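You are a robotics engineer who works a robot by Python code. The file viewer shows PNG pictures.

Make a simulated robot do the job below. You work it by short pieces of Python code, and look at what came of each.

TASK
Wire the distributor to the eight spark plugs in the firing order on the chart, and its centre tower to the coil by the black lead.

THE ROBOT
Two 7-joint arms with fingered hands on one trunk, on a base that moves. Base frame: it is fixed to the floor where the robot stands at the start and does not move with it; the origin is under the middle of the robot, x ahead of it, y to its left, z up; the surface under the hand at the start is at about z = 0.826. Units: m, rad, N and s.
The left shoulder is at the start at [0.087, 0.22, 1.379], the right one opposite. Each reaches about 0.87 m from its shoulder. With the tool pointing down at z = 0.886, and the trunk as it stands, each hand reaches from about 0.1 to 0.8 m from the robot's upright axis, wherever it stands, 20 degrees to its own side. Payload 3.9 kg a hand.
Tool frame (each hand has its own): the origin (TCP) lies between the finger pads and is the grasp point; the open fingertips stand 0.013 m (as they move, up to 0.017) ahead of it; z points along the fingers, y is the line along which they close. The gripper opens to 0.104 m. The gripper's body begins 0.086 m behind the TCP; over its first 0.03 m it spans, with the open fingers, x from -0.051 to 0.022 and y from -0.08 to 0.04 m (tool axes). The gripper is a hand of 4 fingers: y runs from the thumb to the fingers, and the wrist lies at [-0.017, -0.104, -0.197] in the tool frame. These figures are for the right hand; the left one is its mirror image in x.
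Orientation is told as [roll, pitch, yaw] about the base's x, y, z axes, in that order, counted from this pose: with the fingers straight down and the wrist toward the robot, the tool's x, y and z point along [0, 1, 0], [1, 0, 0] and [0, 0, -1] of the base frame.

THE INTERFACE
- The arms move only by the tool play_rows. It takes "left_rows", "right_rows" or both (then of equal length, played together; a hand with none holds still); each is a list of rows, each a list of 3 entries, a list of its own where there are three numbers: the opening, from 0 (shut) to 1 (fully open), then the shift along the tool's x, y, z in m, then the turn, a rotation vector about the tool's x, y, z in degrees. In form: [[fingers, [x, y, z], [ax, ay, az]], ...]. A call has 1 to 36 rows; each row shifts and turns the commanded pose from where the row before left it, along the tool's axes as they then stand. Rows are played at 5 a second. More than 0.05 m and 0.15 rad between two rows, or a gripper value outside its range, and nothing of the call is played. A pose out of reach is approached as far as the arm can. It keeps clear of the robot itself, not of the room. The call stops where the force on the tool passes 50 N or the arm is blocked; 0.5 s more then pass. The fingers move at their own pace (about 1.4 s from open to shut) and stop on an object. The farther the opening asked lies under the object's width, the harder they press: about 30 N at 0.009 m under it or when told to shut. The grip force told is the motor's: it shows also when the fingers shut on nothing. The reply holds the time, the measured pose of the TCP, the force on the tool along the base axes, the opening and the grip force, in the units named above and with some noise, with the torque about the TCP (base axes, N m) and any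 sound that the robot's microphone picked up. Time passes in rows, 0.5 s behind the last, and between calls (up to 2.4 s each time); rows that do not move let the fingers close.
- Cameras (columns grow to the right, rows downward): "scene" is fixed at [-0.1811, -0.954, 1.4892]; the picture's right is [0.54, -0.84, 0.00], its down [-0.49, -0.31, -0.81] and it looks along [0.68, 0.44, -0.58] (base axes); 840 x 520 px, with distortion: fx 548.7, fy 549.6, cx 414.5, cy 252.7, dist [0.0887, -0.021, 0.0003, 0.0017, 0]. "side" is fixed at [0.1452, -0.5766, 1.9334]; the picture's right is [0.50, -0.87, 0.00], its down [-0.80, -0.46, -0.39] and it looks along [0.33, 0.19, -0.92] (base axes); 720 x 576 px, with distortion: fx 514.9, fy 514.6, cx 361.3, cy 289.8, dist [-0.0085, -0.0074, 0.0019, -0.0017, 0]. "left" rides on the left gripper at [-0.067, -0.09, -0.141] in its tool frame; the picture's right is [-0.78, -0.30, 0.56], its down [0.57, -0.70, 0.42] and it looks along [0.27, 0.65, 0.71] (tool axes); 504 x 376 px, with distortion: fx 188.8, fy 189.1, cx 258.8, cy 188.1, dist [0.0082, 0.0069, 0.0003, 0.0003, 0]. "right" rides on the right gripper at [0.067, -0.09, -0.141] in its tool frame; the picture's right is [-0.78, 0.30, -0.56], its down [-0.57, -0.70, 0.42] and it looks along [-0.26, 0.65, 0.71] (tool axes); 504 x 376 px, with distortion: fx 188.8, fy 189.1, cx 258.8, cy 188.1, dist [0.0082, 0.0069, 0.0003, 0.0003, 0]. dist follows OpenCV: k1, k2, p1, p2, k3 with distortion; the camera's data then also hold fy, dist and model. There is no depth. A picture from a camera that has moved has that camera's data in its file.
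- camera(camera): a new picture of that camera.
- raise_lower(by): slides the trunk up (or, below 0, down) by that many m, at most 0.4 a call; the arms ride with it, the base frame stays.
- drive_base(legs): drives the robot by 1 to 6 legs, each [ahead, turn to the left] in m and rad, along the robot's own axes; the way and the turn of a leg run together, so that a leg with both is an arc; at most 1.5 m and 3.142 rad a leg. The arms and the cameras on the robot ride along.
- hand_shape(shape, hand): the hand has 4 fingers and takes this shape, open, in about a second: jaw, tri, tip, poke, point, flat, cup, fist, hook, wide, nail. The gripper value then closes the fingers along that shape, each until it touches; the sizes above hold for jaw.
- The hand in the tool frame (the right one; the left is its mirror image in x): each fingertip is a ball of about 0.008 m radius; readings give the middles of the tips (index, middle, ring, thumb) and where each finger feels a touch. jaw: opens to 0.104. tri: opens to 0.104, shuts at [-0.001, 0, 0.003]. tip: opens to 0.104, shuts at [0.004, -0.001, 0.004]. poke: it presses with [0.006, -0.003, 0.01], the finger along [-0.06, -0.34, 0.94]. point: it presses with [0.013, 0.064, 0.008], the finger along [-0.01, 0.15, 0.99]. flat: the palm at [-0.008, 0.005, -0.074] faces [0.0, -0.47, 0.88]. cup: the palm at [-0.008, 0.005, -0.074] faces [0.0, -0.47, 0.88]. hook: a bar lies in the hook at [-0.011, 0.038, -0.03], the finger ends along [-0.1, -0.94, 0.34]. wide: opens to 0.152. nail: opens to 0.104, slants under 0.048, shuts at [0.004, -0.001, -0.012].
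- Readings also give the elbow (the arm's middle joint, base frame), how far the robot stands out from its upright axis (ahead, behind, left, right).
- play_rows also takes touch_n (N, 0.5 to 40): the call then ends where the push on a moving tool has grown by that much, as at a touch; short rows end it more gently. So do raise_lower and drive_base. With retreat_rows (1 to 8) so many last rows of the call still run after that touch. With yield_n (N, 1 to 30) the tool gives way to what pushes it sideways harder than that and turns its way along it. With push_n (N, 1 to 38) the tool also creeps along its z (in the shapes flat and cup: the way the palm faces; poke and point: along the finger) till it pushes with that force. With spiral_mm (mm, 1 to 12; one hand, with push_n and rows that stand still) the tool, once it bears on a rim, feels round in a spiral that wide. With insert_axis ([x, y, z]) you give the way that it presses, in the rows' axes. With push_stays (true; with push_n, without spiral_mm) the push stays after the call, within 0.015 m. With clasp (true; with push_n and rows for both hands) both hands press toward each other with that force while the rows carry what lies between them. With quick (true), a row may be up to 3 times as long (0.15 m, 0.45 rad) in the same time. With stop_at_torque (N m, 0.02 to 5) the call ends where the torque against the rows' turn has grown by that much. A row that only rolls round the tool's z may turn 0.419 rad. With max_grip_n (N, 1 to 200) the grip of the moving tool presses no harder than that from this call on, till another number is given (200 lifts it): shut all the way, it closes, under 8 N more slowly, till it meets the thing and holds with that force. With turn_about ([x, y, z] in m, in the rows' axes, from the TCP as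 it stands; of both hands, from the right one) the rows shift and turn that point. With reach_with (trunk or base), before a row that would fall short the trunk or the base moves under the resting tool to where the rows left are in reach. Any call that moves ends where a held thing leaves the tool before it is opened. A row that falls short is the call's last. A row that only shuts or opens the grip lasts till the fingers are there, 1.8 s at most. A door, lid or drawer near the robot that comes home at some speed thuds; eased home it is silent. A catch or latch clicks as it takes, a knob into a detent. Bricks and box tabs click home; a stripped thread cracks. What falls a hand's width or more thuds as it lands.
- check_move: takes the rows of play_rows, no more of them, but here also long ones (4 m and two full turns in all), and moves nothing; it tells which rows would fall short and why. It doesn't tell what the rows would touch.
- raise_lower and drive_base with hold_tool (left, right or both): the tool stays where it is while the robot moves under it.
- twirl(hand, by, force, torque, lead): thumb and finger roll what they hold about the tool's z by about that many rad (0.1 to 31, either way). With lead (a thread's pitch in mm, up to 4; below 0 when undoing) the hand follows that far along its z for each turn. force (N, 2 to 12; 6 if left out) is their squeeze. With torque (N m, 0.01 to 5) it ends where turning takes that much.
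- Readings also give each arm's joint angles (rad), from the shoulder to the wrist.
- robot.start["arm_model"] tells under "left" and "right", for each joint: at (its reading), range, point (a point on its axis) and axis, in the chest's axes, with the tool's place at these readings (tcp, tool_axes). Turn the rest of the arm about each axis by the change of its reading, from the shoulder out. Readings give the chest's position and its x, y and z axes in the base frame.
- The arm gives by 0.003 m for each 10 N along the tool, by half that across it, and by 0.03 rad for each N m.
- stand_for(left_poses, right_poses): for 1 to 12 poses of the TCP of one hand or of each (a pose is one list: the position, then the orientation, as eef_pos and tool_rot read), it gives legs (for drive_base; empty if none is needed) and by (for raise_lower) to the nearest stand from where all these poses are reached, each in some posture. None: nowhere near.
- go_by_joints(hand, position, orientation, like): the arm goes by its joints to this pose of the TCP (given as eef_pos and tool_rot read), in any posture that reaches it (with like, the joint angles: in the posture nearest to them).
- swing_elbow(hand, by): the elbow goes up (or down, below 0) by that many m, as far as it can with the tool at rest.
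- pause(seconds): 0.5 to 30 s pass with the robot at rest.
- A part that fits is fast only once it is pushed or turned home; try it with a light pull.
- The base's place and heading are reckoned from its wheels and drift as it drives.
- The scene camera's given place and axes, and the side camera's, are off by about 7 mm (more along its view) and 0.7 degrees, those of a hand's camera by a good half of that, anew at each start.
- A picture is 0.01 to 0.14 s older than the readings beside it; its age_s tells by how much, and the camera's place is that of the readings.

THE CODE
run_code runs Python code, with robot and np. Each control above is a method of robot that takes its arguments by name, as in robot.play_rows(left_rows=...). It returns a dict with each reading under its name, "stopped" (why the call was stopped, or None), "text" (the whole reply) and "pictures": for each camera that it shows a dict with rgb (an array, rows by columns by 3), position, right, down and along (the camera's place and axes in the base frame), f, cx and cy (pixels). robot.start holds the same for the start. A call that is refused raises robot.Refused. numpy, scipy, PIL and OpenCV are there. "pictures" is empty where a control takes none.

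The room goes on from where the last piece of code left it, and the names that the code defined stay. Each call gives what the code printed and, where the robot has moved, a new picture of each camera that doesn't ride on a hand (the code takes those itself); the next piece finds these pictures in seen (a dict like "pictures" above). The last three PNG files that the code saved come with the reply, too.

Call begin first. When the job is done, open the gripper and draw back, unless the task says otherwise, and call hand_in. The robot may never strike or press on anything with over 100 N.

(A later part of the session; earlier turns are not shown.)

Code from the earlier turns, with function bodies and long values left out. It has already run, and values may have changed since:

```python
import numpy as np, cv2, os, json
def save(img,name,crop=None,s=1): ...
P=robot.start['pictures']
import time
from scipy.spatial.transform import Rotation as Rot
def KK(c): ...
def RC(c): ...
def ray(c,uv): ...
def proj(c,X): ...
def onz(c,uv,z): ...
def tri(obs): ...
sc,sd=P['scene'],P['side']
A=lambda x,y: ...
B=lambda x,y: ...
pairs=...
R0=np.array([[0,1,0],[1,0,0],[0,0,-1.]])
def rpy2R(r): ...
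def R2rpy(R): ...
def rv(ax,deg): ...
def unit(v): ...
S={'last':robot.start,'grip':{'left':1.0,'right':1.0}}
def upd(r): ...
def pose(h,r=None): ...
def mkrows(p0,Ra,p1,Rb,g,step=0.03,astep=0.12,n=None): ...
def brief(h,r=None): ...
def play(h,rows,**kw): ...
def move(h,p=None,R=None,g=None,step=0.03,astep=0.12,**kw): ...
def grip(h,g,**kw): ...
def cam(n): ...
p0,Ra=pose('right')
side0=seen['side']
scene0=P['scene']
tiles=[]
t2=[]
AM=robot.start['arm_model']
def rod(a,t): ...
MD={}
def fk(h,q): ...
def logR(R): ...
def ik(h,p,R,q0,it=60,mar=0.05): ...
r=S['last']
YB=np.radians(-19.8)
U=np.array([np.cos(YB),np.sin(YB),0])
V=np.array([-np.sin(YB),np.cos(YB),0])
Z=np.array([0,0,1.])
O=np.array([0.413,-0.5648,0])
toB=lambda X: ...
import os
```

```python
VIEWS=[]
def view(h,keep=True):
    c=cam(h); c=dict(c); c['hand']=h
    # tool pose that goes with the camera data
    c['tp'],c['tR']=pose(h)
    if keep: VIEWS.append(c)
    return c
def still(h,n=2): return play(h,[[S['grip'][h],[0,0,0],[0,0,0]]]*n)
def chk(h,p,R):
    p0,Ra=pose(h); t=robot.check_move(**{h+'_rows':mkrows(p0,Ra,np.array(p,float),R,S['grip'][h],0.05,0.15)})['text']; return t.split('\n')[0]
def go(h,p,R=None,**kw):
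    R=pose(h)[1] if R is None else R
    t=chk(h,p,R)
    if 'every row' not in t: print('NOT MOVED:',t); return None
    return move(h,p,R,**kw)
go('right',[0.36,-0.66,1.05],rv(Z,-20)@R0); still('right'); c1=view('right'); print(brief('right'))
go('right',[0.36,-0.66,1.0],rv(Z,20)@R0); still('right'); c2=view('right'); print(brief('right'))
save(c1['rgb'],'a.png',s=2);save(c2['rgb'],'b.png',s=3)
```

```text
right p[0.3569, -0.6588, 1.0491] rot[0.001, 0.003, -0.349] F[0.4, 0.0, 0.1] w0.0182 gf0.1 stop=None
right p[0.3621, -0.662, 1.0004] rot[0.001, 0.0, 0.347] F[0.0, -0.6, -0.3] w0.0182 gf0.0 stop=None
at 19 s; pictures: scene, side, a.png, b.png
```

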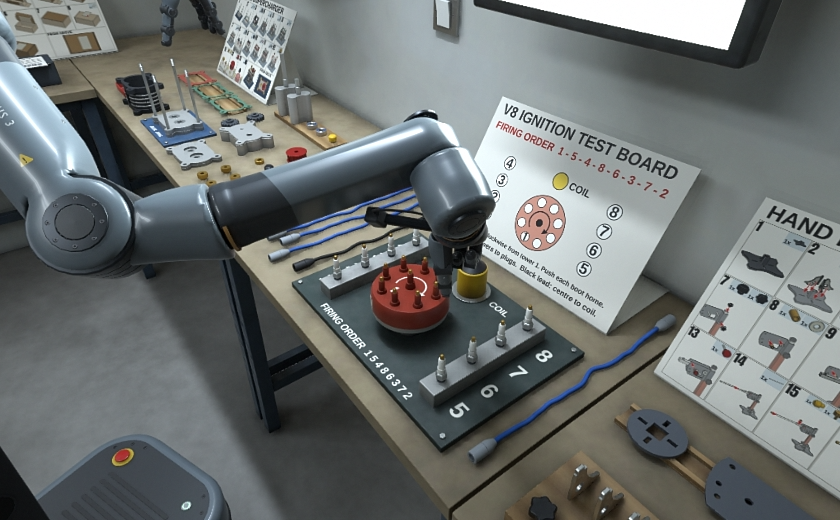

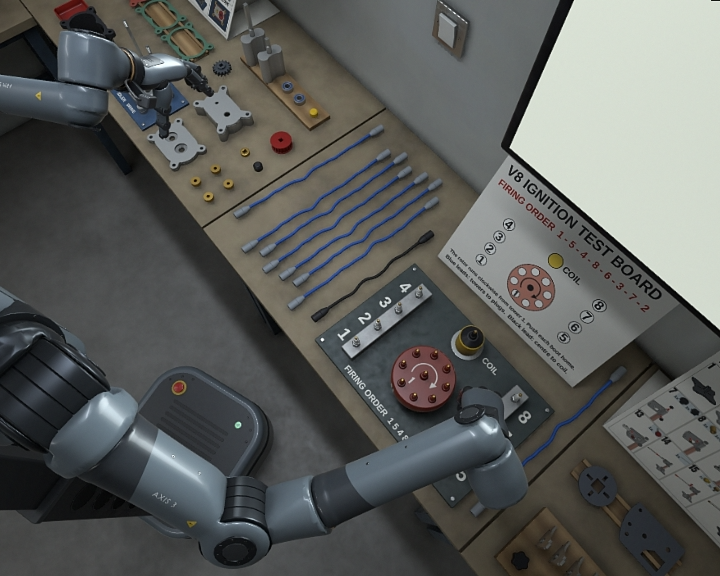

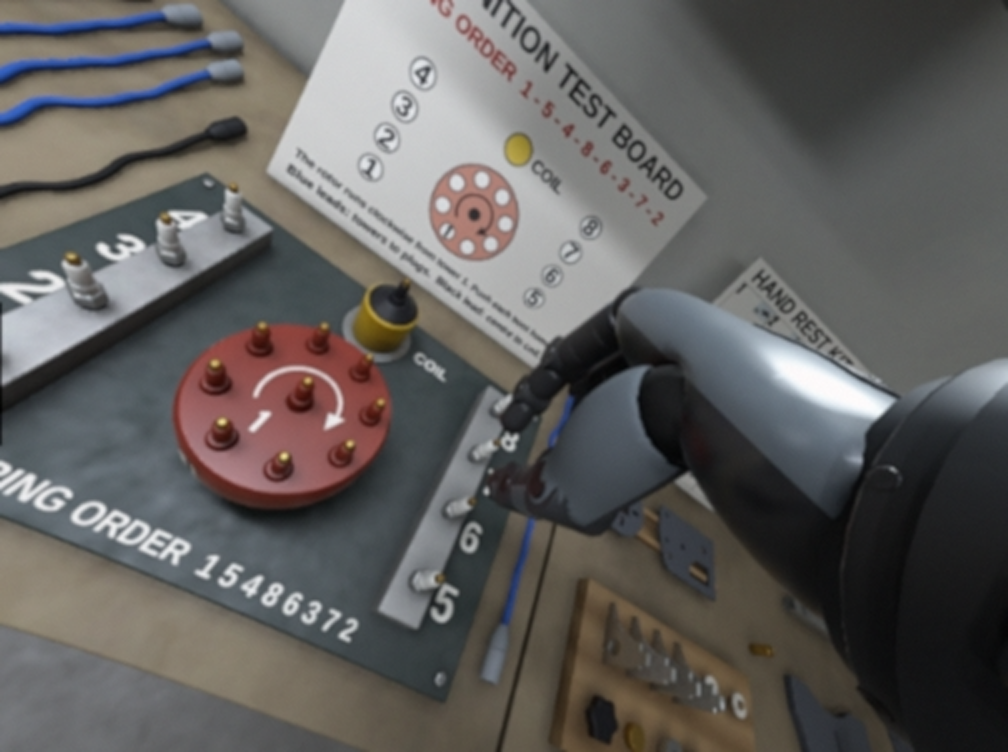

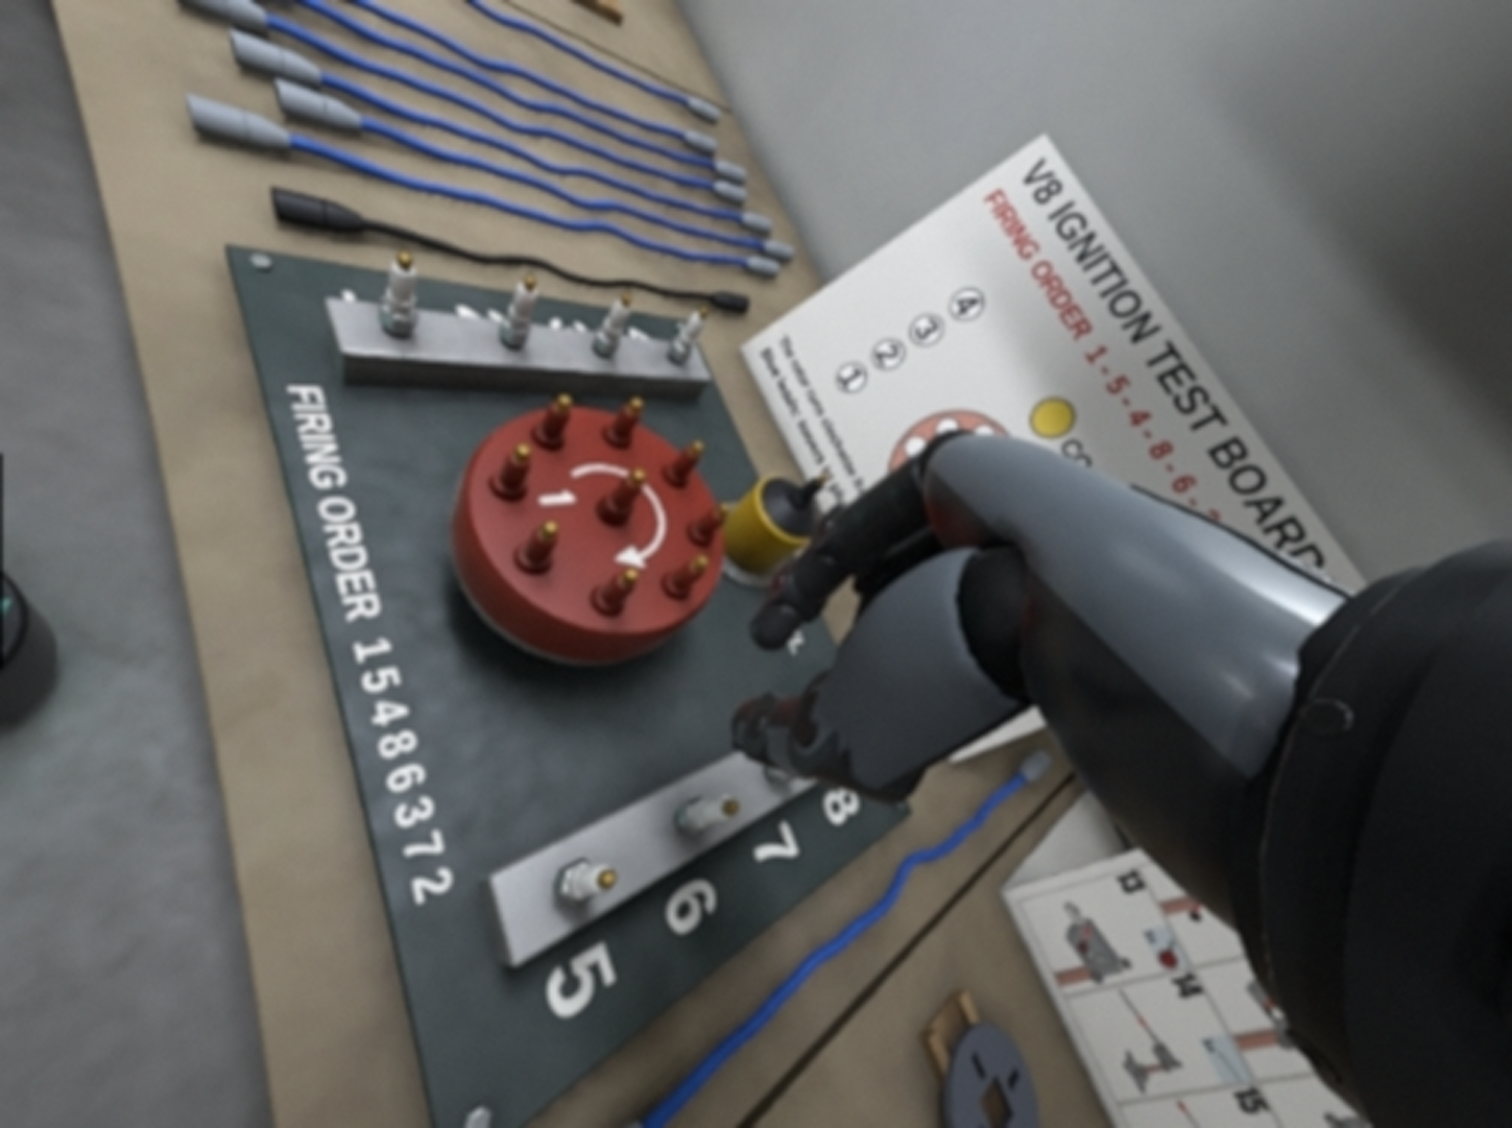

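```python
def fine(h,p,R=None,tol=0.0004,n=3):
    R=pose(h)[1] if R is None else R
    for i in range(n):
        p0,Ra=pose(h)
        if np.linalg.norm(p0-p)<tol and np.linalg.norm(logR(Ra.T@R))<0.004: break
        play(h,mkrows(p0,Ra,np.array(p,float),R,S['grip'][h],0.02,0.1)+[[S['grip'][h],[0,0,0],[0,0,0]]])
L=[([0.42,-0.66,1.0],rv(Z,-20)@rv([1,0,0],30)@R0),
([0.45,-0.60,1.02],rv(Z,-50)@rv([1,0,0],45)@R0),
([0.46,-0.56,1.02],rv(Z,-20)@rv([0,1,0],15)@R0),
([0.42,-0.58,1.02],rv(Z,20)@rv([0,1,0],-25)@R0),
([0.40,-0.66,1.03],rv(Z,-20)@rv([1,0,0],-30)@R0),
([0.38,-0.70,1.02],rv(Z,-60)@rv([1,0,0],0)@R0),
([0.32,-0.82,0.96],rv(Z,-20)@rv([1,0,0],0)@R0),
]
for p,R in L:
    if go('right',p,R) is not None:
        still('right');view('right');print(brief('right'),S['last']['right_joint angles'],S['last']['chest position'])
im=[v['rgb'] for v in VIEWS[2:]]
while len(im)%3: im.append(np.zeros_like(im[0]))
save(np.vstack([np.hstack(im[i:i+3]) for i in range(0,len(im),3)]),'a.png')
```

```text
right p[0.4191, -0.6591, 0.9985] rot[0.523, 0.004, -0.345] F[-0.3, 0.6, 0.7] w0.0182 gf0.1 stop=None [-0.007, 0.752, 0.749, 1.189, 1.239, -1.325, -0.323] [0.0004, 0.0009, 1.3707]
right p[0.4499, -0.6, 1.0203] rot[0.786, -0.005, -0.874] F[0.0, -0.3, -0.3] w0.0182 gf0.1 stop=None [-0.112, 0.339, 0.803, 1.719, 0.906, -1.08, 0.344] [0.0003, 0.0014, 1.3702]
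right p[0.4615, -0.5608, 1.0208] rot[0.002, 0.266, -0.349] F[0.6, 0.1, -0.3] w0.0182 gf0.1 stop=None [-0.012, 0.733, 0.319, 1.677, 0.663, -1.477, 0.173] [0.0002, 0.001, 1.3702]
right p[0.4188, -0.5797, 1.0204] rot[-0.007, -0.439, 0.354] F[-0.2, -0.5, -0.2] w0.0182 gf0.1 stop=None [-0.255, 0.579, 0.759, 1.627, 1.536, -1.225, -1.073] [0.0003, 0.0008, 1.3702]
right p[0.4005, -0.6603, 1.0291] rot[-0.521, 0.005, -0.35] F[-0.2, -0.7, -0.7] w0.0182 gf0.1 stop=None [-0.197, 0.524, 0.436, 1.801, 0.094, -1.155, -0.089] [0.0009, -0.0009, 1.3709]
right p[0.3797, -0.7005, 1.0208] rot[0.003, -0.005, -1.045] F[0.3, 1.1, -0.2] w0.0182 gf0.0 stop=None [0.019, 0.433, 0.73, 1.62, 0.091, -1.304, 0.375] [0.0009, -0.001, 1.3709]
right p[0.3194, -0.8189, 0.9617] rot[0.003, 0.003, -0.352] F[0.4, -0.5, 0.0] w0.0182 gf0.1 stop=None [0.086, 0.941, 0.796, 0.723, 0.993, -1.077, -0.831] [0.0011, -0.0014, 1.3709]
at 36 s; pictures: scene, side, a.png
```

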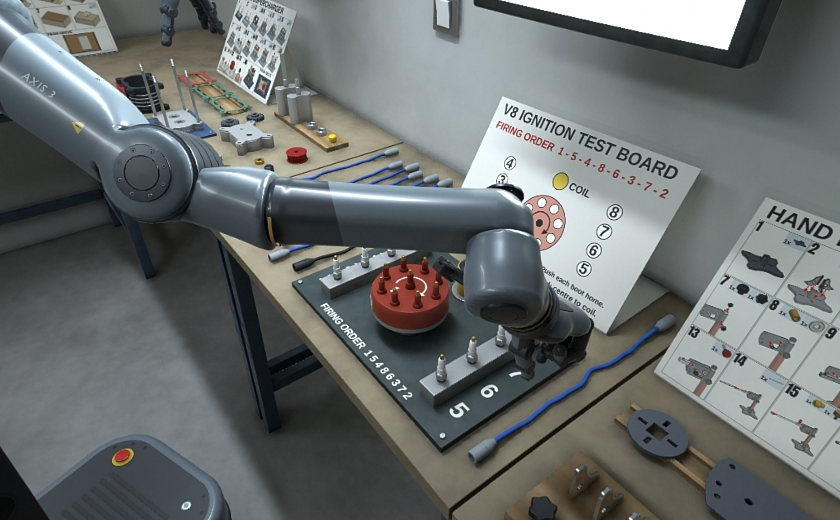

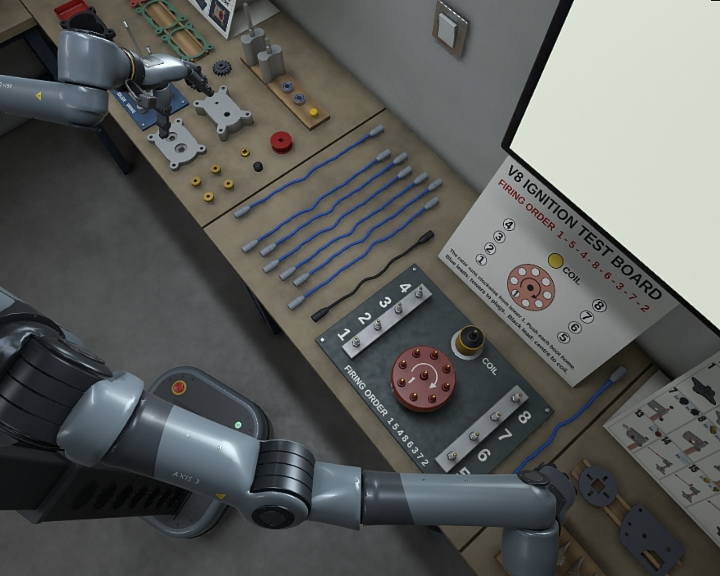

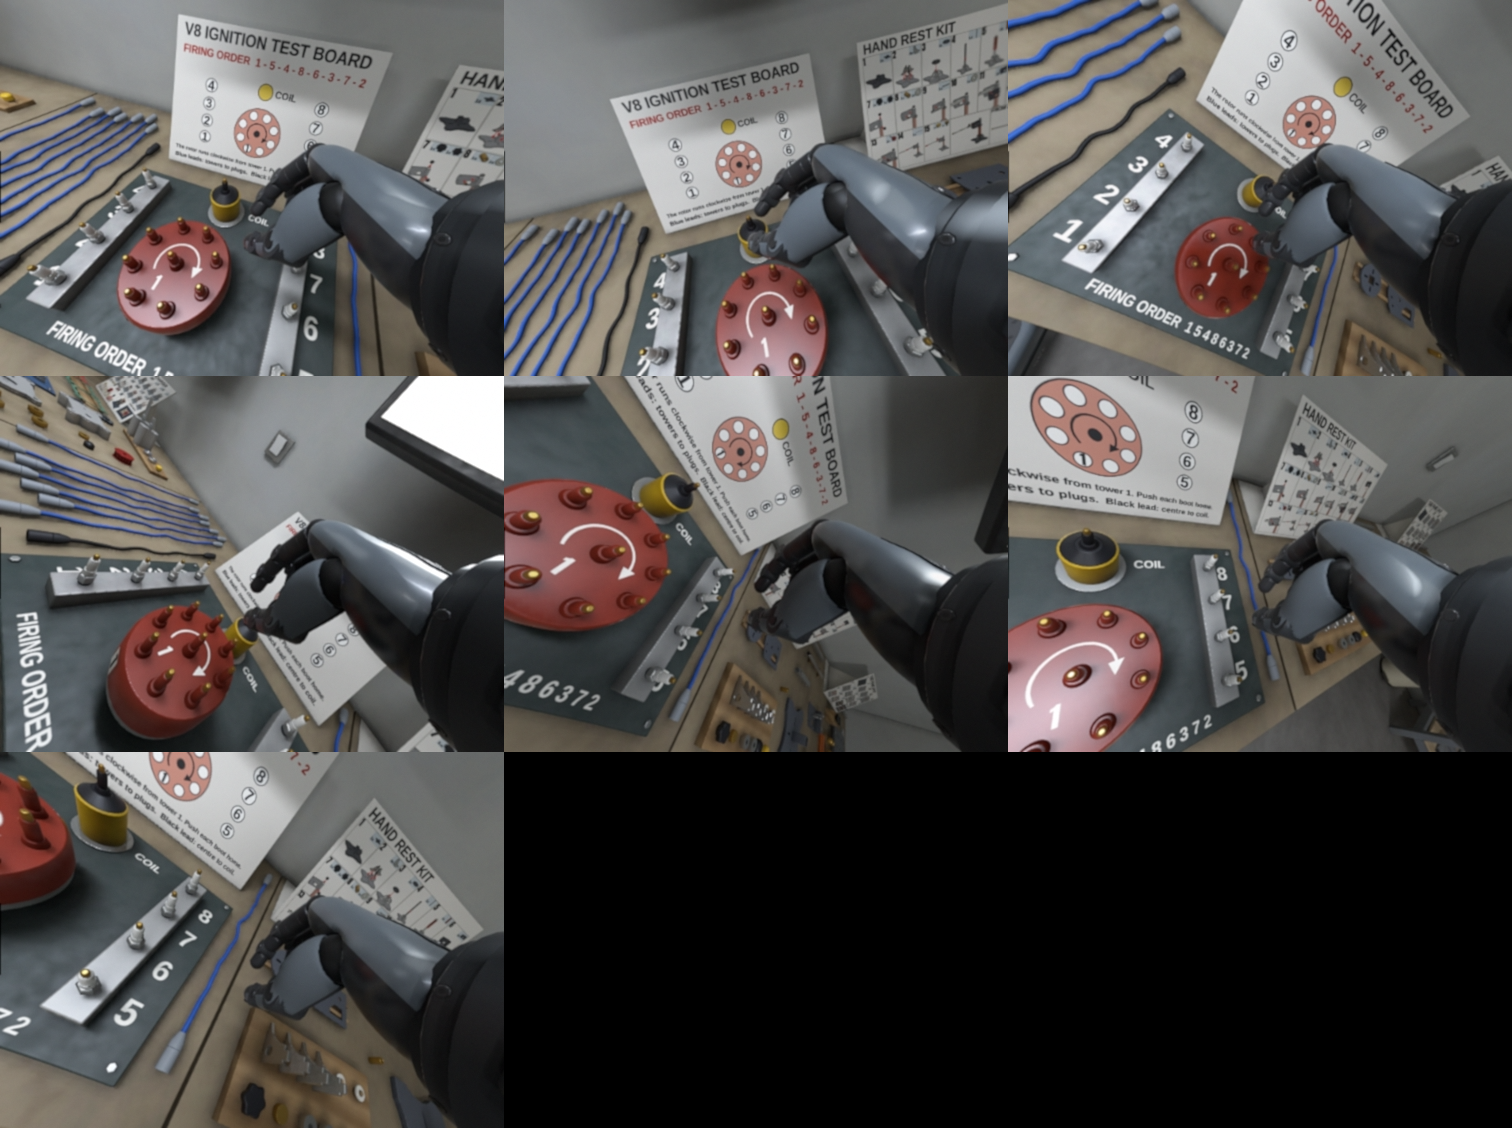

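```python
from scipy.optimize import least_squares
from scipy import ndimage as ndi
names=['p%d'%i for i in range(1,9)]+['t%d'%i for i in range(1,9)]+['c','coil']
PT={k:tri([(sc,A(*pairs[k][0])),(sd,B(*pairs[k][1]))])[0] for k in names}
def blobs(img):
    f=img.astype(float);r,g,b=f[...,0],f[...,1],f[...,2]
    y=(g-b)/(r+25)
    m=(y>0.24)&(g-b>18)&(r>g)&(g>0.5*r)
    lab,n=ndi.label(m);out=[]
    w=np.clip(g-b-15,0,None)
    for i,sl in enumerate(ndi.find_objects(lab)):
        mm=lab[sl]==i+1;a=mm.sum()
        if a<2 or a>220: continue
        ww=np.sqrt(w[sl])*mm;yy,xx=np.mgrid[sl]
        out.append(((ww*xx).sum()/ww.sum(),(ww*yy).sum()/ww.sum(),a))
    return np.array(out).reshape(-1,3)
CAL={k:np.zeros(6) for k in['left','right','scene','side']}
def corr(c,name,x=None):
    x=CAL[name] if x is None else x
    R=RC(c);d=dict(c);d['position']=np.array(c['position'])+R.T@x[:3];Rn=Rot.from_rotvec(x[3:]).as_matrix()@R
    d['right'],d['down'],d['along']=Rn;return d
ALL=[(v,'right') for v in VIEWS]+[(scene0,'scene'),(side0,'side')]
BL=[blobs(v['rgb']) for v,_ in ALL]
def match(th):
    obs=[]
    for i,(v,n) in enumerate(ALL):
        c=corr(v,n);X=np.array([PT[k] for k in names]);uv=proj(c,X);dep=(X-c['position'])@c['along']
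        for j,k in enumerate(names):
            if dep[j]<0.03: continue
            d=np.linalg.norm(BL[i][:,:2]-uv[j],axis=1);m=d.argmin()
            if d[m]<max(1.5,th*c['f']/dep[j]): obs.append((i,j,BL[i][m,:2]))
    return obs
def ba(obs):
    cn=['right','scene','side']
    def un(x): return {n:x[6*i:6*i+6] for i,n in enumerate(cn)},x[18:].reshape(-1,3)
    I=np.array([o[0] for o in obs]);J=np.array([o[1] for o in obs]);UV=np.array([o[2] for o in obs])
    def res(x,pr=True):
        C,X=un(x);r=np.zeros((len(obs),2))
        for i,(v,n) in enumerate(ALL):
            m=I==i
            if m.any(): r[m]=proj(corr(v,n,C[n]),X[J[m]])-UV[m]
        if not pr: return r
        return np.r_[r.ravel()/0.5,x[:18]/np.tile([.005,.005,.005,.01,.01,.01],3)]
    x0=np.r_[np.concatenate([CAL[n] for n in cn]),np.array([PT[k] for k in names]).ravel()]
    s=least_squares(res,x0,loss='soft_l1',x_scale=0.001)
    C,X=un(s.x);CAL.update(C)
    for k,x in zip(names,X):PT[k]=x
    r=res(s.x,False);return r,I
for th in[0.014,0.007,0.003]:
    obs=match(th);r,I=ba(obs);print(th,len(obs),np.median(np.linalg.norm(r,axis=1)))
for i in range(len(ALL)): print(i,(I==i).sum(),r[I==i].mean(0),r[I==i].std(0))
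print(CAL)
for k in names: print(k,PT[k],toB(PT[k]))
```

```text
0.014 110 0.49729962755825685
0.007 111 0.4640792437674145
0.003 110 0.4615563341932085
0 10 [-1.4734 -0.7833] [0.6466 0.4327]
1 11 [-0.2461 -0.2996] [0.1879 0.2942]
2 14 [-0.2446  0.1499] [0.4669 0.6514]
3 11 [-0.1914 -0.0704] [0.8139 0.2437]
4 9 [ 1.2258 -0.2211] [0.3284 0.3003]
5 12 [-0.1664  0.479 ] [0.4476 0.3747]
6 11 [ 0.2845 -0.1076] [0.22   0.2848]
7 6 [0.0261 1.149 ] [0.1631 0.305 ]
8 7 [ 0.2922 -0.0387] [0.1081 0.4723]
9 18 [0.0161 0.0018] [0.2397 0.1675]
10 1 [-0.01   -0.0004] [0. 0.]
{'left': array([0., 0., 0., 0., 0., 0.]), 'right': array([-0.0015,  0.0021, -0.004 , -0.0105,  0.0025,  0.0009]), 'scene': array([-0.0007,  0.0023,  0.0121,  0.0008, -0.0022,  0.0009]), 'side': array([-0.0005, -0.    ,  0.0001, -0.0002,  0.0022, -0.0004])}
p1 [ 0.4152 -0.4033  0.9056] [-0.0527  0.1527  0.9056]
p2 [ 0.47   -0.426   0.9067] [0.0066 0.1499 0.9067]
p3 [ 0.5233 -0.4489  0.9093] [0.0645 0.1464 0.9093]
p4 [ 0.576  -0.4712  0.9117] [0.1217 0.1433 0.9117]
p5 [ 0.3111 -0.6842  0.9051] [-0.0554 -0.1469  0.9051]
p6 [ 0.3666 -0.7046  0.906 ] [ 0.0037 -0.1472  0.906 ]
p7 [ 0.4244 -0.7252  0.9046] [ 0.065  -0.147   0.9046]
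p8 [ 0.4791 -0.7464  0.9058] [ 0.1237 -0.1484  0.9058]
t1 [ 0.3787 -0.5308  0.9357] [-0.0438  0.0203  0.9357]
t2 [ 0.4123 -0.5155  0.9355] [-0.0173  0.0461  0.9355]
t3 [ 0.4469 -0.5283  0.9346] [0.0195 0.0458 0.9346]
t4 [ 0.4623 -0.5616  0.9343] [0.0453 0.0197 0.9343]
t5 [ 0.4487 -0.5957  0.9362] [ 0.0441 -0.017   0.9362]
t6 [ 0.4156 -0.611   0.9358] [ 0.0181 -0.0426  0.9358]
t7 [ 0.3816 -0.5989  0.9348] [-0.018  -0.0427  0.9348]
t8 [ 0.366  -0.5653  0.9358] [-0.044  -0.0164  0.9358]
c [ 0.414  -0.5636  0.9412] [0.0006 0.0014 0.9412]
coil [ 0.5437 -0.6113  0.9258] [0.1387 0.0005 0.9258]
at 36 s; pictures: none, as the robot has not moved
```

```python
# planes: origin, e1 (image right), e2 (image down), size, res
def plane(o,e1,e2,w,h,res): return dict(o=np.array(o,float),e1=unit(e1),e2=unit(e2),w=w,h=h,res=res)
def pl_pts(pl,xy): xy=np.asarray(xy,float); return pl['o']+xy[...,:1]*pl['res']*pl['e1']+xy[...,1:2]*pl['res']*pl['e2']
def fproj(c,X):
    R=RC(c);Xc=(X-c['position'])@R.T;z=np.maximum(Xc[...,2],1e-4);x=Xc[...,0]/z;y=Xc[...,1]/z
    k1,k2,p1,p2,k3=c['dist'];r2=np.minimum(x*x+y*y,6);f=1+k1*r2+k2*r2*r2
    xd=x*f+2*p1*x*y+p2*(r2+2*x*x);yd=y*f+p1*(r2+2*y*y)+2*p2*x*y
    return np.stack([c['f']*xd+c['cx'],c['fy']*yd+c['cy']],-1)
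def rect(c,pl,img=None):
    yy,xx=np.mgrid[:pl['h'],:pl['w']];uv=fproj(c,pl_pts(pl,np.stack([xx,yy],-1))).astype(np.float32)
    return cv2.remap(c['rgb'] if img is None else img,uv[...,0],uv[...,1],cv2.INTER_CUBIC)
W=lambda u,v,z:O+u*U+v*V+z*Z
scc=corr(scene0,'scene');sdc=corr(side0,'side')
v2=corr(VIEWS[2],'right');v1=corr(VIEWS[1],'right');v0=corr(VIEWS[0],'right')
cBL=tri([(scc,A(490,415)),(v1,(741/3,348/3)),(v0,(267/2,171/2))]);cTL=tri([(scc,A(668,19)),(v1,(1045/3,134/3)),(v2,(179,14))]);cTR=tri([(scc,A(1263,238)),(v0,(707/2,197/2)),(v2,(392,52))])
for x in(cBL,cTL,cTR):print(toB(x[0]),x[1])
PL={'board':plane(W(0.2,0.24,0.832),-V,-U,480,360,0.001),'cap':plane(W(0.07,0.07,0.908),-V,-U,280,280,0.0005)}
e2=unit(cBL[0]-cTL[0]);e2=unit(e2-(e2@V)*V)
PL['chart']=plane(cTL[0],-V,e2,420,300,0.001)
save(np.vstack([np.hstack([rect(c,PL['board']) for c in cs]) for cs in[(scc,sdc,v1),(v0,v2,corr(VIEWS[4],'right'))]]),'a.png')
save(np.vstack([np.hstack([rect(c,PL['chart']) for c in (scc,v2,corr(VIEWS[3],'right'))]),np.pad(np.hstack([rect(c,PL['cap']) for c in (scc,v1,corr(VIEWS[6],'right'),corr(VIEWS[7],'right'))]),((0,0),(0,140),(0,0)))]),'b.png')
```

```text
[0.2394 0.1986 0.8291] [0.0001, 0.0006, 0.0007]
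[0.391  0.2049 1.0842] [0.0009, 0.0006, 0.0012]
[ 0.3999 -0.2107  1.0832] [0.0005, 0.002, 0.0021]
at 36 s; pictures: a.png, b.png
```

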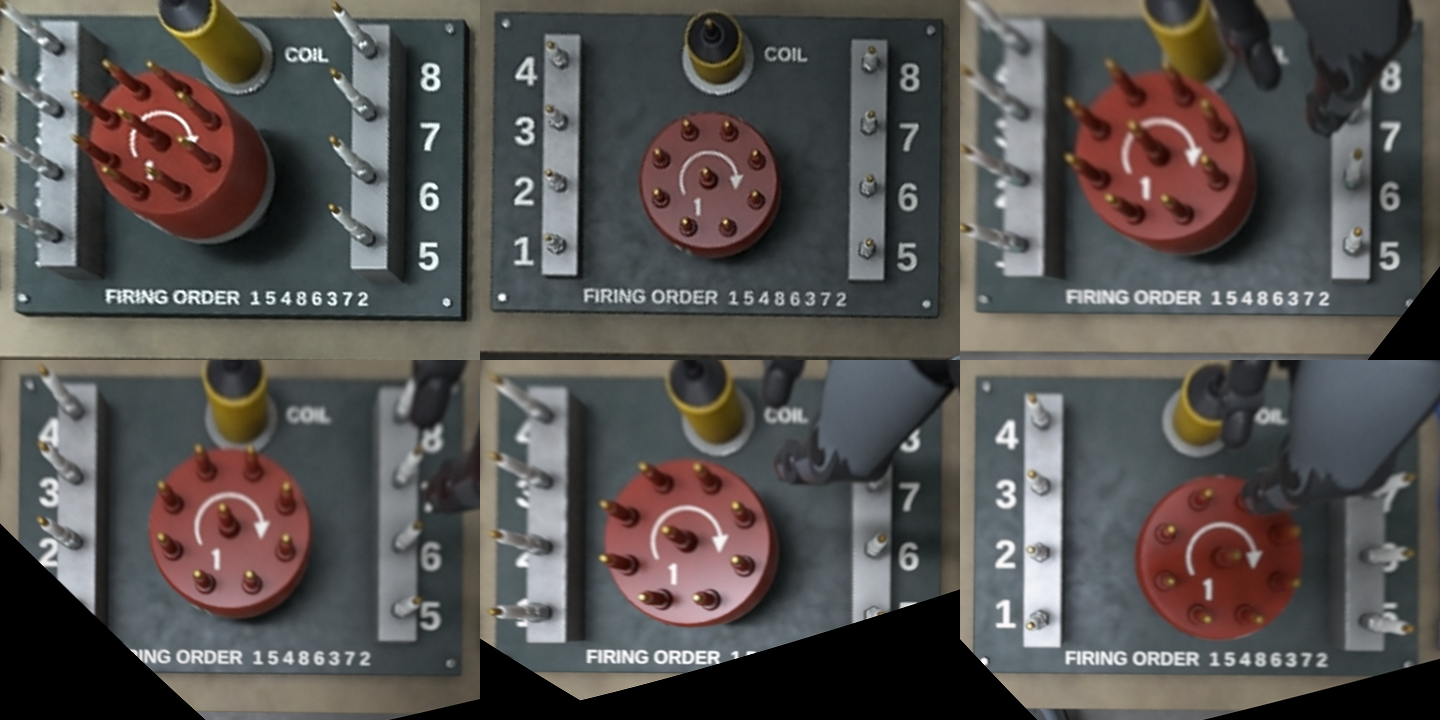

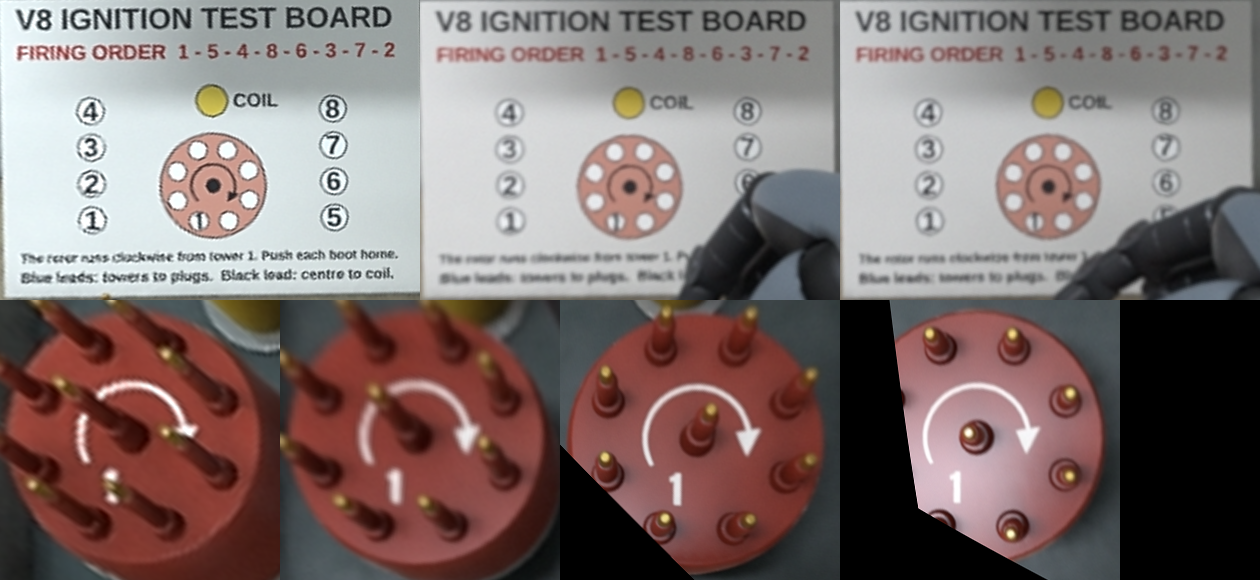

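```python
def gray(img): return img[...,1].astype(np.float32)*0.7+img[...,2].astype(np.float32)*0.3
LM=[]
def addlm(c,pn,xy,hw,hh):
    pl=PL[pn];X=pl_pts(pl,np.array(xy,float));res=pl['res']
    lm=dict(X=X,e1=pl['e1'],e2=pl['e2'],res=res,hw=hw,hh=hh,pn=pn)
    lm['T']=patch(c,gray(c['rgb']),lm,0);LM.append(lm)
def patch(c,g,lm,m,X=None):
    yy,xx=np.mgrid[-lm['hh']-m:lm['hh']+m+1,-lm['hw']-m:lm['hw']+m+1]
    Pw=(lm['X'] if X is None else X)+lm['res']*(xx[...,None]*lm['e1']+yy[...,None]*lm['e2'])
    uv=fproj(c,Pw).astype(np.float32)
    return cv2.GaussianBlur(cv2.remap(g,uv[...,0],uv[...,1],cv2.INTER_CUBIC,borderMode=cv2.BORDER_REPLICATE),(0,0),0.8)
v4=corr(VIEWS[4],'right');v6=corr(VIEWS[6],'right')
for xy in[(46,70),(45,131),(44,191),(43,251)]: addlm(sdc,'board',xy,13,18)
for xy in[(429,78),(428,137),(427,197),(426,257)]: addlm(sdc,'board',xy,13,18)
addlm(sdc,'board',(306,54),24,12)
for x in range(115,365,24): addlm(v1,'board',(x+4,298),16,11)
for xy in[(22,297),(446,303),(451,30),(26,23)]: addlm(sdc,'board',xy,7,7)
addlm(v6,'cap',(116,189),13,21);addlm(v6,'cap',(188,137),16,22);addlm(v6,'cap',(91,150),14,22);addlm(v6,'cap',(136,90),40,12)
for xy in[(90,111),(91,147),(92,184),(93,220),(333,109),(333,145),(334,181),(334,217),(211,100),(255,100)]: addlm(scc,'chart',xy,19,18)
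for x in range(35,390,38): addlm(scc,'chart',(x,20),22,16);addlm(scc,'chart',(x,53),22,13);addlm(scc,'chart',(x+5,268),22,17)
for xy in[(188,162),(237,162),(188,210),(237,210)]: addlm(scc,'chart',xy,25,25)
def findlm(c,mm=8,thr=0.8):
    g=gray(c['rgb']);H,Wd=g.shape;out=[]
    for j,lm in enumerate(LM):
        d=lm['X']-c['position'];dep=d@c['along']
        if dep<0.04: continue
        n=np.cross(lm['e2'],lm['e1'])
        if -(d@n)/np.linalg.norm(d)<0.25: continue
        uv=fproj(c,lm['X'])
        if not(8<uv[0]<Wd-8 and 8<uv[1]<H-8): continue
        m=int(round(mm*0.001/lm['res']));I=patch(c,g,lm,m)
        s=cv2.matchTemplate(I,lm['T'],cv2.TM_CCOEFF_NORMED);y,x=np.unravel_index(s.argmax(),s.shape)
        if s[y,x]<thr or x in(0,2*m) or y in(0,2*m): continue
        dx=0.5*(s[y,x-1]-s[y,x+1])/(s[y,x-1]-2*s[y,x]+s[y,x+1]);dy=0.5*(s[y-1,x]-s[y+1,x])/(s[y-1,x]-2*s[y,x]+s[y+1,x])
        out.append((j,fproj(c,lm['X']+lm['res']*((x+dx-m)*lm['e1']+(y+dy-m)*lm['e2'])),s[y,x]))
    return out
def corr2(c,x):
    R=RC(c);d=dict(c);d['position']=np.array(c['position'])+R.T@x[:3];d['right'],d['down'],d['along']=Rot.from_rotvec(x[3:]).as_matrix()@R;return d
# structured posts
def posts(g):
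    ox,oy,yw,r,a0,zt,zc,pu,pv,pp,zp,cu,zk=g
    u=np.array([np.cos(yw),np.sin(yw),0]);v=np.array([-u[1],u[0],0]);o=np.array([ox,oy,0]);D=[]
    for s in(1,-1):
        for i in range(4): D.append(o+(pu+pp*i)*u+s*pv*v+zp*Z)
    for i in range(8): a=a0-i*np.pi/4;D.append(o+r*(np.cos(a)*u+np.sin(a)*v)+zt*Z)
    D.append(o+zc*Z);D.append(o+cu*u+zk*Z);return np.array(D)
G=np.array([0.414,-0.5636,np.radians(-20.5),0.048,np.radians(157.5),0.9355,0.9412,-0.055,0.148,0.06,0.9055,0.14,0.926])
DV=np.zeros((len(ALL),6))
def camv(i): return corr2(corr(ALL[i][0],ALL[i][1]),DV[i])
def ba2(mm):
    global G,DV
    ob=[findlm(camv(i),mm) for i in range(len(ALL))];X0=np.array([l['X'] for l in LM]);nl=len(LM);nv=len(ALL)
    ob2=[]
    for i in range(nv):
        c=camv(i);X=posts(G);uv=fproj(c,X);dep=(X-c['position'])@c['along'];o=[]
        for j in range(18):
            d=np.linalg.norm(BL[i][:,:2]-uv[j],axis=1);m=d.argmin()
            if dep[j]>0.03 and d[m]<max(1.5,0.0005*mm*c['f']/dep[j]): o.append((j,BL[i][m,:2]))
        ob2.append(o)
    cn=['right','left','scene','side'];isb=np.array([l['pn']=='board' and l['hw']>7 for l in LM])
    Js=[np.array([o[0] for o in b],int) for b in ob];UVs=[np.array([o[1] for o in b]).reshape(-1,2) for b in ob]
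    J2=[np.array([o[0] for o in b],int) for b in ob2];UV2=[np.array([o[1] for o in b]).reshape(-1,2) for b in ob2]
    def un(x): return {n:x[6*i:6*i+6] for i,n in enumerate(cn)},x[24:37],x[37:37+6*nv].reshape(-1,6),x[37+6*nv:].reshape(-1,3)
    def res(x,pr=True):
        C,g,dv,X=un(x);Pp=posts(g);r=[];r2=[]
        for i,(v,n) in enumerate(ALL):
            c=corr2(v,C[n]+dv[i]);r.append(fproj(c,X[Js[i]])-UVs[i]);r2.append(fproj(c,Pp[J2[i]])-UV2[i])
        if not pr: return r,r2
        sg=np.array([[.0007]*3+[.004]*3 if n in('left','right') else [1e-5]*6 for _,n in ALL])
        return np.r_[np.concatenate(r).ravel()/0.25,np.concatenate(r2).ravel()/0.5,x[:24]/np.tile([.005]*3+[.01]*3,4),(dv/sg).ravel(),(X-X0).ravel()/0.01,(X[isb,2]-X[isb,2].mean())/0.0003]
    x0=np.r_[np.concatenate([CAL[n] for n in cn]),G,DV.ravel(),X0.ravel()]
    s=least_squares(res,x0,loss='soft_l1',x_scale=0.001,max_nfev=25)
    C,G,DV,X=un(s.x);CAL.update(C)
    for l,x in zip(LM,X): l['X']=x
    r,r2=res(s.x,False)
    for i in range(nv): print(i,len(r[i]),np.median(np.linalg.norm(r[i],axis=1)).round(2) if len(r[i]) else 0,len(r2[i]),np.median(np.linalg.norm(r2[i],axis=1)).round(2) if len(r2[i]) else 0,DV[i]*1000)
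    print(CAL);print(G,np.degrees(G[[2,4]]),X[isb,2].mean())
t0=time.time();ba2(9);ba2(5);print(time.time()-t0)
```

```text
0 55 0.06 11 0.44 [-1.3801 -0.633  -0.9689  0.3891  1.2806 -0.0098]
1 43 0.11 11 0.43 [-1.667  -0.5023  0.1606  0.509  -0.0646 -0.0687]
2 50 0.09 14 0.43 [-0.0038 -0.0962 -1.1026 -2.4524 -0.1875  1.538 ]
3 44 0.09 11 0.47 [ 0.1601 -1.7027 -1.2607 -2.1434 -1.0761  0.2526]
4 43 0.17 9 0.32 [ 1.7025  0.545   1.4318  0.4878  0.2188 -3.1445]
5 20 0.27 12 0.35 [-0.7262 -0.1801  0.0313 -0.4127 -3.0262  1.3461]
6 33 0.09 11 0.4 [-0.3834  0.5969  1.2979  3.5742 -1.5733 -2.9594]
7 24 0.21 6 0.31 [ 1.5532  0.9965 -0.018   0.8551 -0.6212 -0.8996]
8 23 0.18 7 0.65 [ 0.3975  1.2978 -0.7428 -0.4473 -0.0174  0.2878]
9 66 0.32 18 0.29 [-0.0001  0.0002  0.0001 -0.0002 -0.0001 -0.0001]
10 72 0.15 1 0.77 [-0.0001 -0.0001 -0.0002  0.0019 -0.     -0.0001]
{'left': array([-0., -0., -0., -0., -0.,  0.]), 'right': array([-0.0017,  0.003 , -0.0059, -0.0101, -0.0027, -0.0028]), 'scene': array([-0.0014,  0.0039,  0.0118, -0.0007, -0.0025,  0.0011]), 'side': array([0.0004, 0.0015, 0.0049, 0.0021, 0.0022, 0.001 ])}
[ 0.4125 -0.564  -0.3589  0.0477  2.7486  0.9368  0.9424 -0.0548  0.1491  0.0597  0.9073  0.1389  0.9269] [-20.5653 157.4834] 0.8324575589060066
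0 55 0.04 11 0.29 [-0.7642 -1.1509 -0.6784  0.216   2.3587  0.8481]
1 43 0.04 11 0.27 [-0.4263 -0.6528  0.4781  2.0065  1.5631 -0.5139]
2 50 0.04 14 0.31 [-0.0403 -0.2874 -0.7011 -0.5926  0.0876  0.6216]
3 44 0.05 11 0.27 [-0.1769 -0.6585 -0.4706 -1.8359  0.008  -0.0174]
4 50 0.05 9 0.22 [ 1.4842  0.8071  1.2683 -0.4573  0.109  -0.6452]
5 20 0.1 12 0.37 [-0.6579  0.6202  0.2973 -1.7114 -1.7013  1.2726]
6 39 0.05 11 0.22 [-0.1395  0.559   1.2552  0.2705 -1.5926 -1.3247]
7 27 0.07 6 0.35 [ 1.1512  0.6541 -0.2805 -0.8087  0.2512 -0.1594]
8 23 0.05 7 0.4 [ 0.5837 -0.0482 -0.3729  1.8306 -1.0972  0.2453]
9 66 0.05 18 0.24 [-0.  0.  0.  0. -0.  0.]
10 72 0.05 1 0.69 [-0. -0.  0.  0.  0.  0.]
{'left': array([ 0., -0., -0., -0., -0.,  0.]), 'right': array([-0.0015,  0.0021, -0.0051, -0.01  , -0.001 ,  0.002 ]), 'scene': array([-0.0007,  0.002 ,  0.0133,  0.0014, -0.0023,  0.0025]), 'side': array([-0.0021, -0.0014,  0.0047,  0.0049,  0.0003,  0.0062])}
[ 0.4133 -0.5642 -0.3551  0.0477  2.7491  0.9364  0.9424 -0.0547  0.149   0.0596  0.9069  0.1386  0.9262] [-20.3475 157.5146] 0.8332331716984693
21.21231985092163
at 36 s; pictures: none, as the robot has not moved
```

```python
go('right',[0.25,-0.75,1.15],rv(Z,-40)@R0)
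go('right',[0.07,-0.79,1.27],rv(Z,-57)@R0)
HV=[]
def snap(h,n='scene'):
    still(h);c=corr(cam(n),n);p,R=pose(h)
    d=dict(c);d['position']=R.T@(c['position']-p)
    for k in('right','down','along'): d[k]=R.T@c[k]
    return d   # camera in the tool frame
al=unit(scc['along']);rt=unit(scc['right']);dn=unit(scc['down'])
p=scc['position']+0.33*al
cands={'ring':np.array([al,rt,np.cross(al,rt)]).T}
for nm,zax in [('front',-al)]:
    for a in range(0,360,45):
        y=rv(al,a)@rt;R=np.array([np.cross(y,zax),y,zax]).T
        q,e=ik('right',p-np.array(S['last']['chest position']),R,S['last']['right_joint angles'],200);print(nm,a,round(e,3),q)
for nm,xax in [('ring',al),('index',-al)]:
    for a in range(0,360,45):
        y=rv(al,a)@rt;R=np.array([xax,y,np.cross(xax,y)]).T
        q,e=ik('right',p-np.array(S['last']['chest position']),R,S['last']['right_joint angles'],200);print(nm,a,round(e,3),q)
print(S['last']['right_joint angles'])
```

```text
front 0 0.0 [-0.952   0.8546  0.5568  1.5856 -0.9608 -1.4098  0.1279]
front 45 0.0 [-1.1019  1.1958  0.5156  1.6767 -0.1566 -1.7217 -0.4639]
front 90 0.0 [-1.1019  1.5745  0.3719  1.47    0.5994 -1.9414 -0.8652]
front 135 0.0 [ 0.9359  1.7353 -2.1315  1.1097  1.3164 -1.9571 -1.3516]
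front 180 0.095 [-1.1019  2.2161 -0.3672  1.4528  1.6124 -1.9571 -1.8867]
front 225 0.006 [ 0.2938  0.8883  1.3568  0.4912  0.4926  1.9571 -0.4979]
front 270 0.0 [ 0.5191  0.6695  2.0009  0.8587 -0.5128  1.5693 -0.8797]
front 315 0.0 [-0.5043  0.482   0.9999  1.3019 -2.0881 -1.1479  1.0939]
ring 0 0.0 [-0.6366  0.8215  1.2922  1.8576  0.4158 -1.6066 -0.1318]
ring 45 0.0 [-0.9031  1.5042  0.9419  1.0653  0.9782 -1.9205  0.1144]
ring 90 0.09 [ 0.8714  1.7208 -1.967   0.5491  1.9856 -1.9189 -0.0856]
ring 135 0.224 [-1.1019  2.1861 -0.4966  1.0257  2.4046 -1.9571 -0.0596]
ring 180 0.349 [-1.1019  2.3457 -0.8172  1.771   1.6423 -1.9571 -0.7599]
ring 225 0.028 [-0.3882  0.8989  1.9056  0.4962  2.6635 -1.9571 -2.4638]
ring 270 0.0 [-0.2576  0.3828  1.9218  1.6279  2.0587 -1.1393 -1.9436]
ring 315 0.0 [-0.4128  0.3342  1.5633  2.1078  0.7913 -0.9258 -0.7658]
index 0 0.011 [-0.426   1.1244  2.5156  0.0849  1.7669 -1.8032  0.4639]
index 45 0.0 [ 0.4888  0.679   2.2387  1.8231  0.8277 -1.5729  1.3004]
index 90 0.0 [ 0.4841  0.5414  1.7406  2.0333 -0.1286 -1.4812  1.8654]
index 135 0.0 [ 0.3648  0.7766  1.3656  1.5775 -0.7562 -1.8842  2.3074]
index 180 0.006 [-0.0425  2.0461 -0.8391  0.9397  1.9779 -1.9571 -2.952 ]
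index 225 0.148 [-1.1019  2.2663 -0.4223  1.0089  2.5269 -1.9571 -2.952 ]
index 270 0.198 [ 0.4938  0.8755  2.2061  0.8561  2.8123 -1.9571  1.5604]
index 315 0.113 [-0.1859  0.8894  2.0824  0.5184  2.4123 -1.9571  0.678 ]
[-0.445, 0.862, 1.539, 1.667, 0.785, -1.772, -0.077]
at 40 s; pictures: scene, side
```

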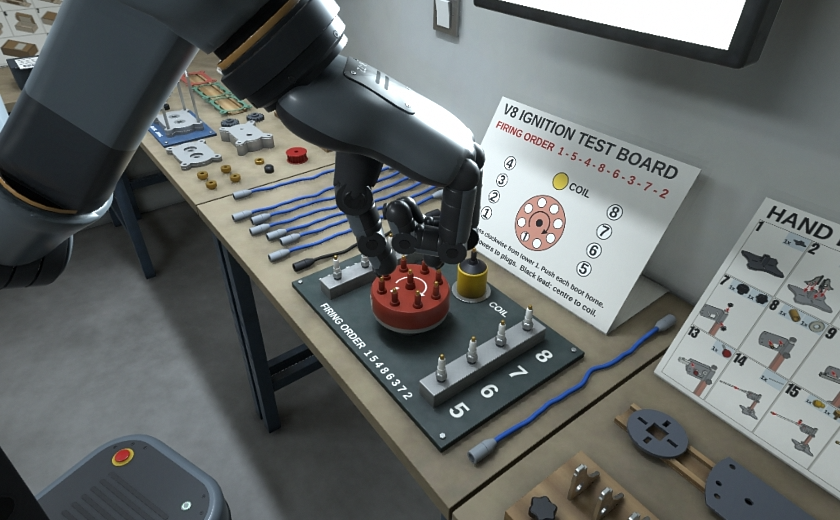

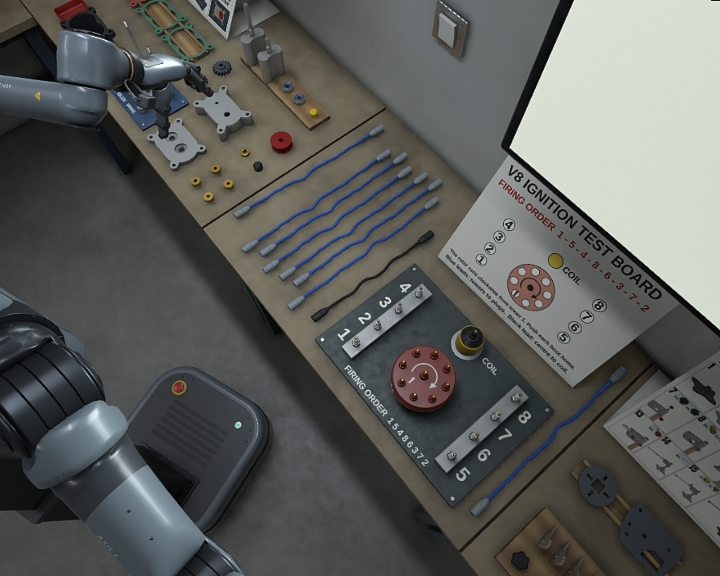

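```python
o,d=ray(scc,(500,260));p=o+0.37*d;al=d;rt=unit(np.cross(al,Z));print(p)
def Rx_(xax,a): y=rv(al,a)@rt;return np.array([xax,y,np.cross(xax,y)]).T
def Rz_(zax,a): y=rv(al,a)@rt;return np.array([np.cross(y,zax),y,zax]).T
Rr=Rx_(al,0)
HV={}
for nm,R in[('ring',Rr),('r45',Rr@rv([0,1,0],-45)),('front',Rr@rv([0,1,0],-90))]:
    print(nm,R[:,2])
    if go('right',p,R) is not None: HV[nm]=snap('right');print(S['last']['right_joint angles'])
def tview(c,s=3,hw=130):
    u0=fproj(c,np.array([0,0,-0.04])).astype(int);x0,y0=max(0,u0[0]-hw),max(0,u0[1]-hw)
    im=cv2.resize((255*(c['rgb'][y0:y0+2*hw,x0:x0+2*hw]/255.)**0.55).astype(np.uint8),None,fx=s,fy=s,interpolation=cv2.INTER_CUBIC)
    for t in S['last']['right_fingertips']:
        q=(fproj(c,np.array(t))-[x0,y0]+.5)*s;cv2.circle(im,tuple(int(a) for a in q),3,(255,0,255),-1)
    c['crop']=(x0,y0,s);return im
save(np.hstack([tview(HV[k],2,130) for k in HV]),'a.png')
```

```text
[ 0.1046 -0.8376  1.2641]
ring [-0.543  -0.2164 -0.8114]
[-0.553, 0.997, 1.059, 1.618, 0.298, -1.609, 0.138]
r45 [-0.9169 -0.3654 -0.1604]
[-0.742, 1.145, 0.6, 1.553, -0.112, -1.625, 0.239]
front [-0.7537 -0.3004  0.5845]
[-0.742, 1.318, 0.065, 1.286, -0.428, -1.717, 0.243]
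at 47 s; pictures: scene, side, a.png
```

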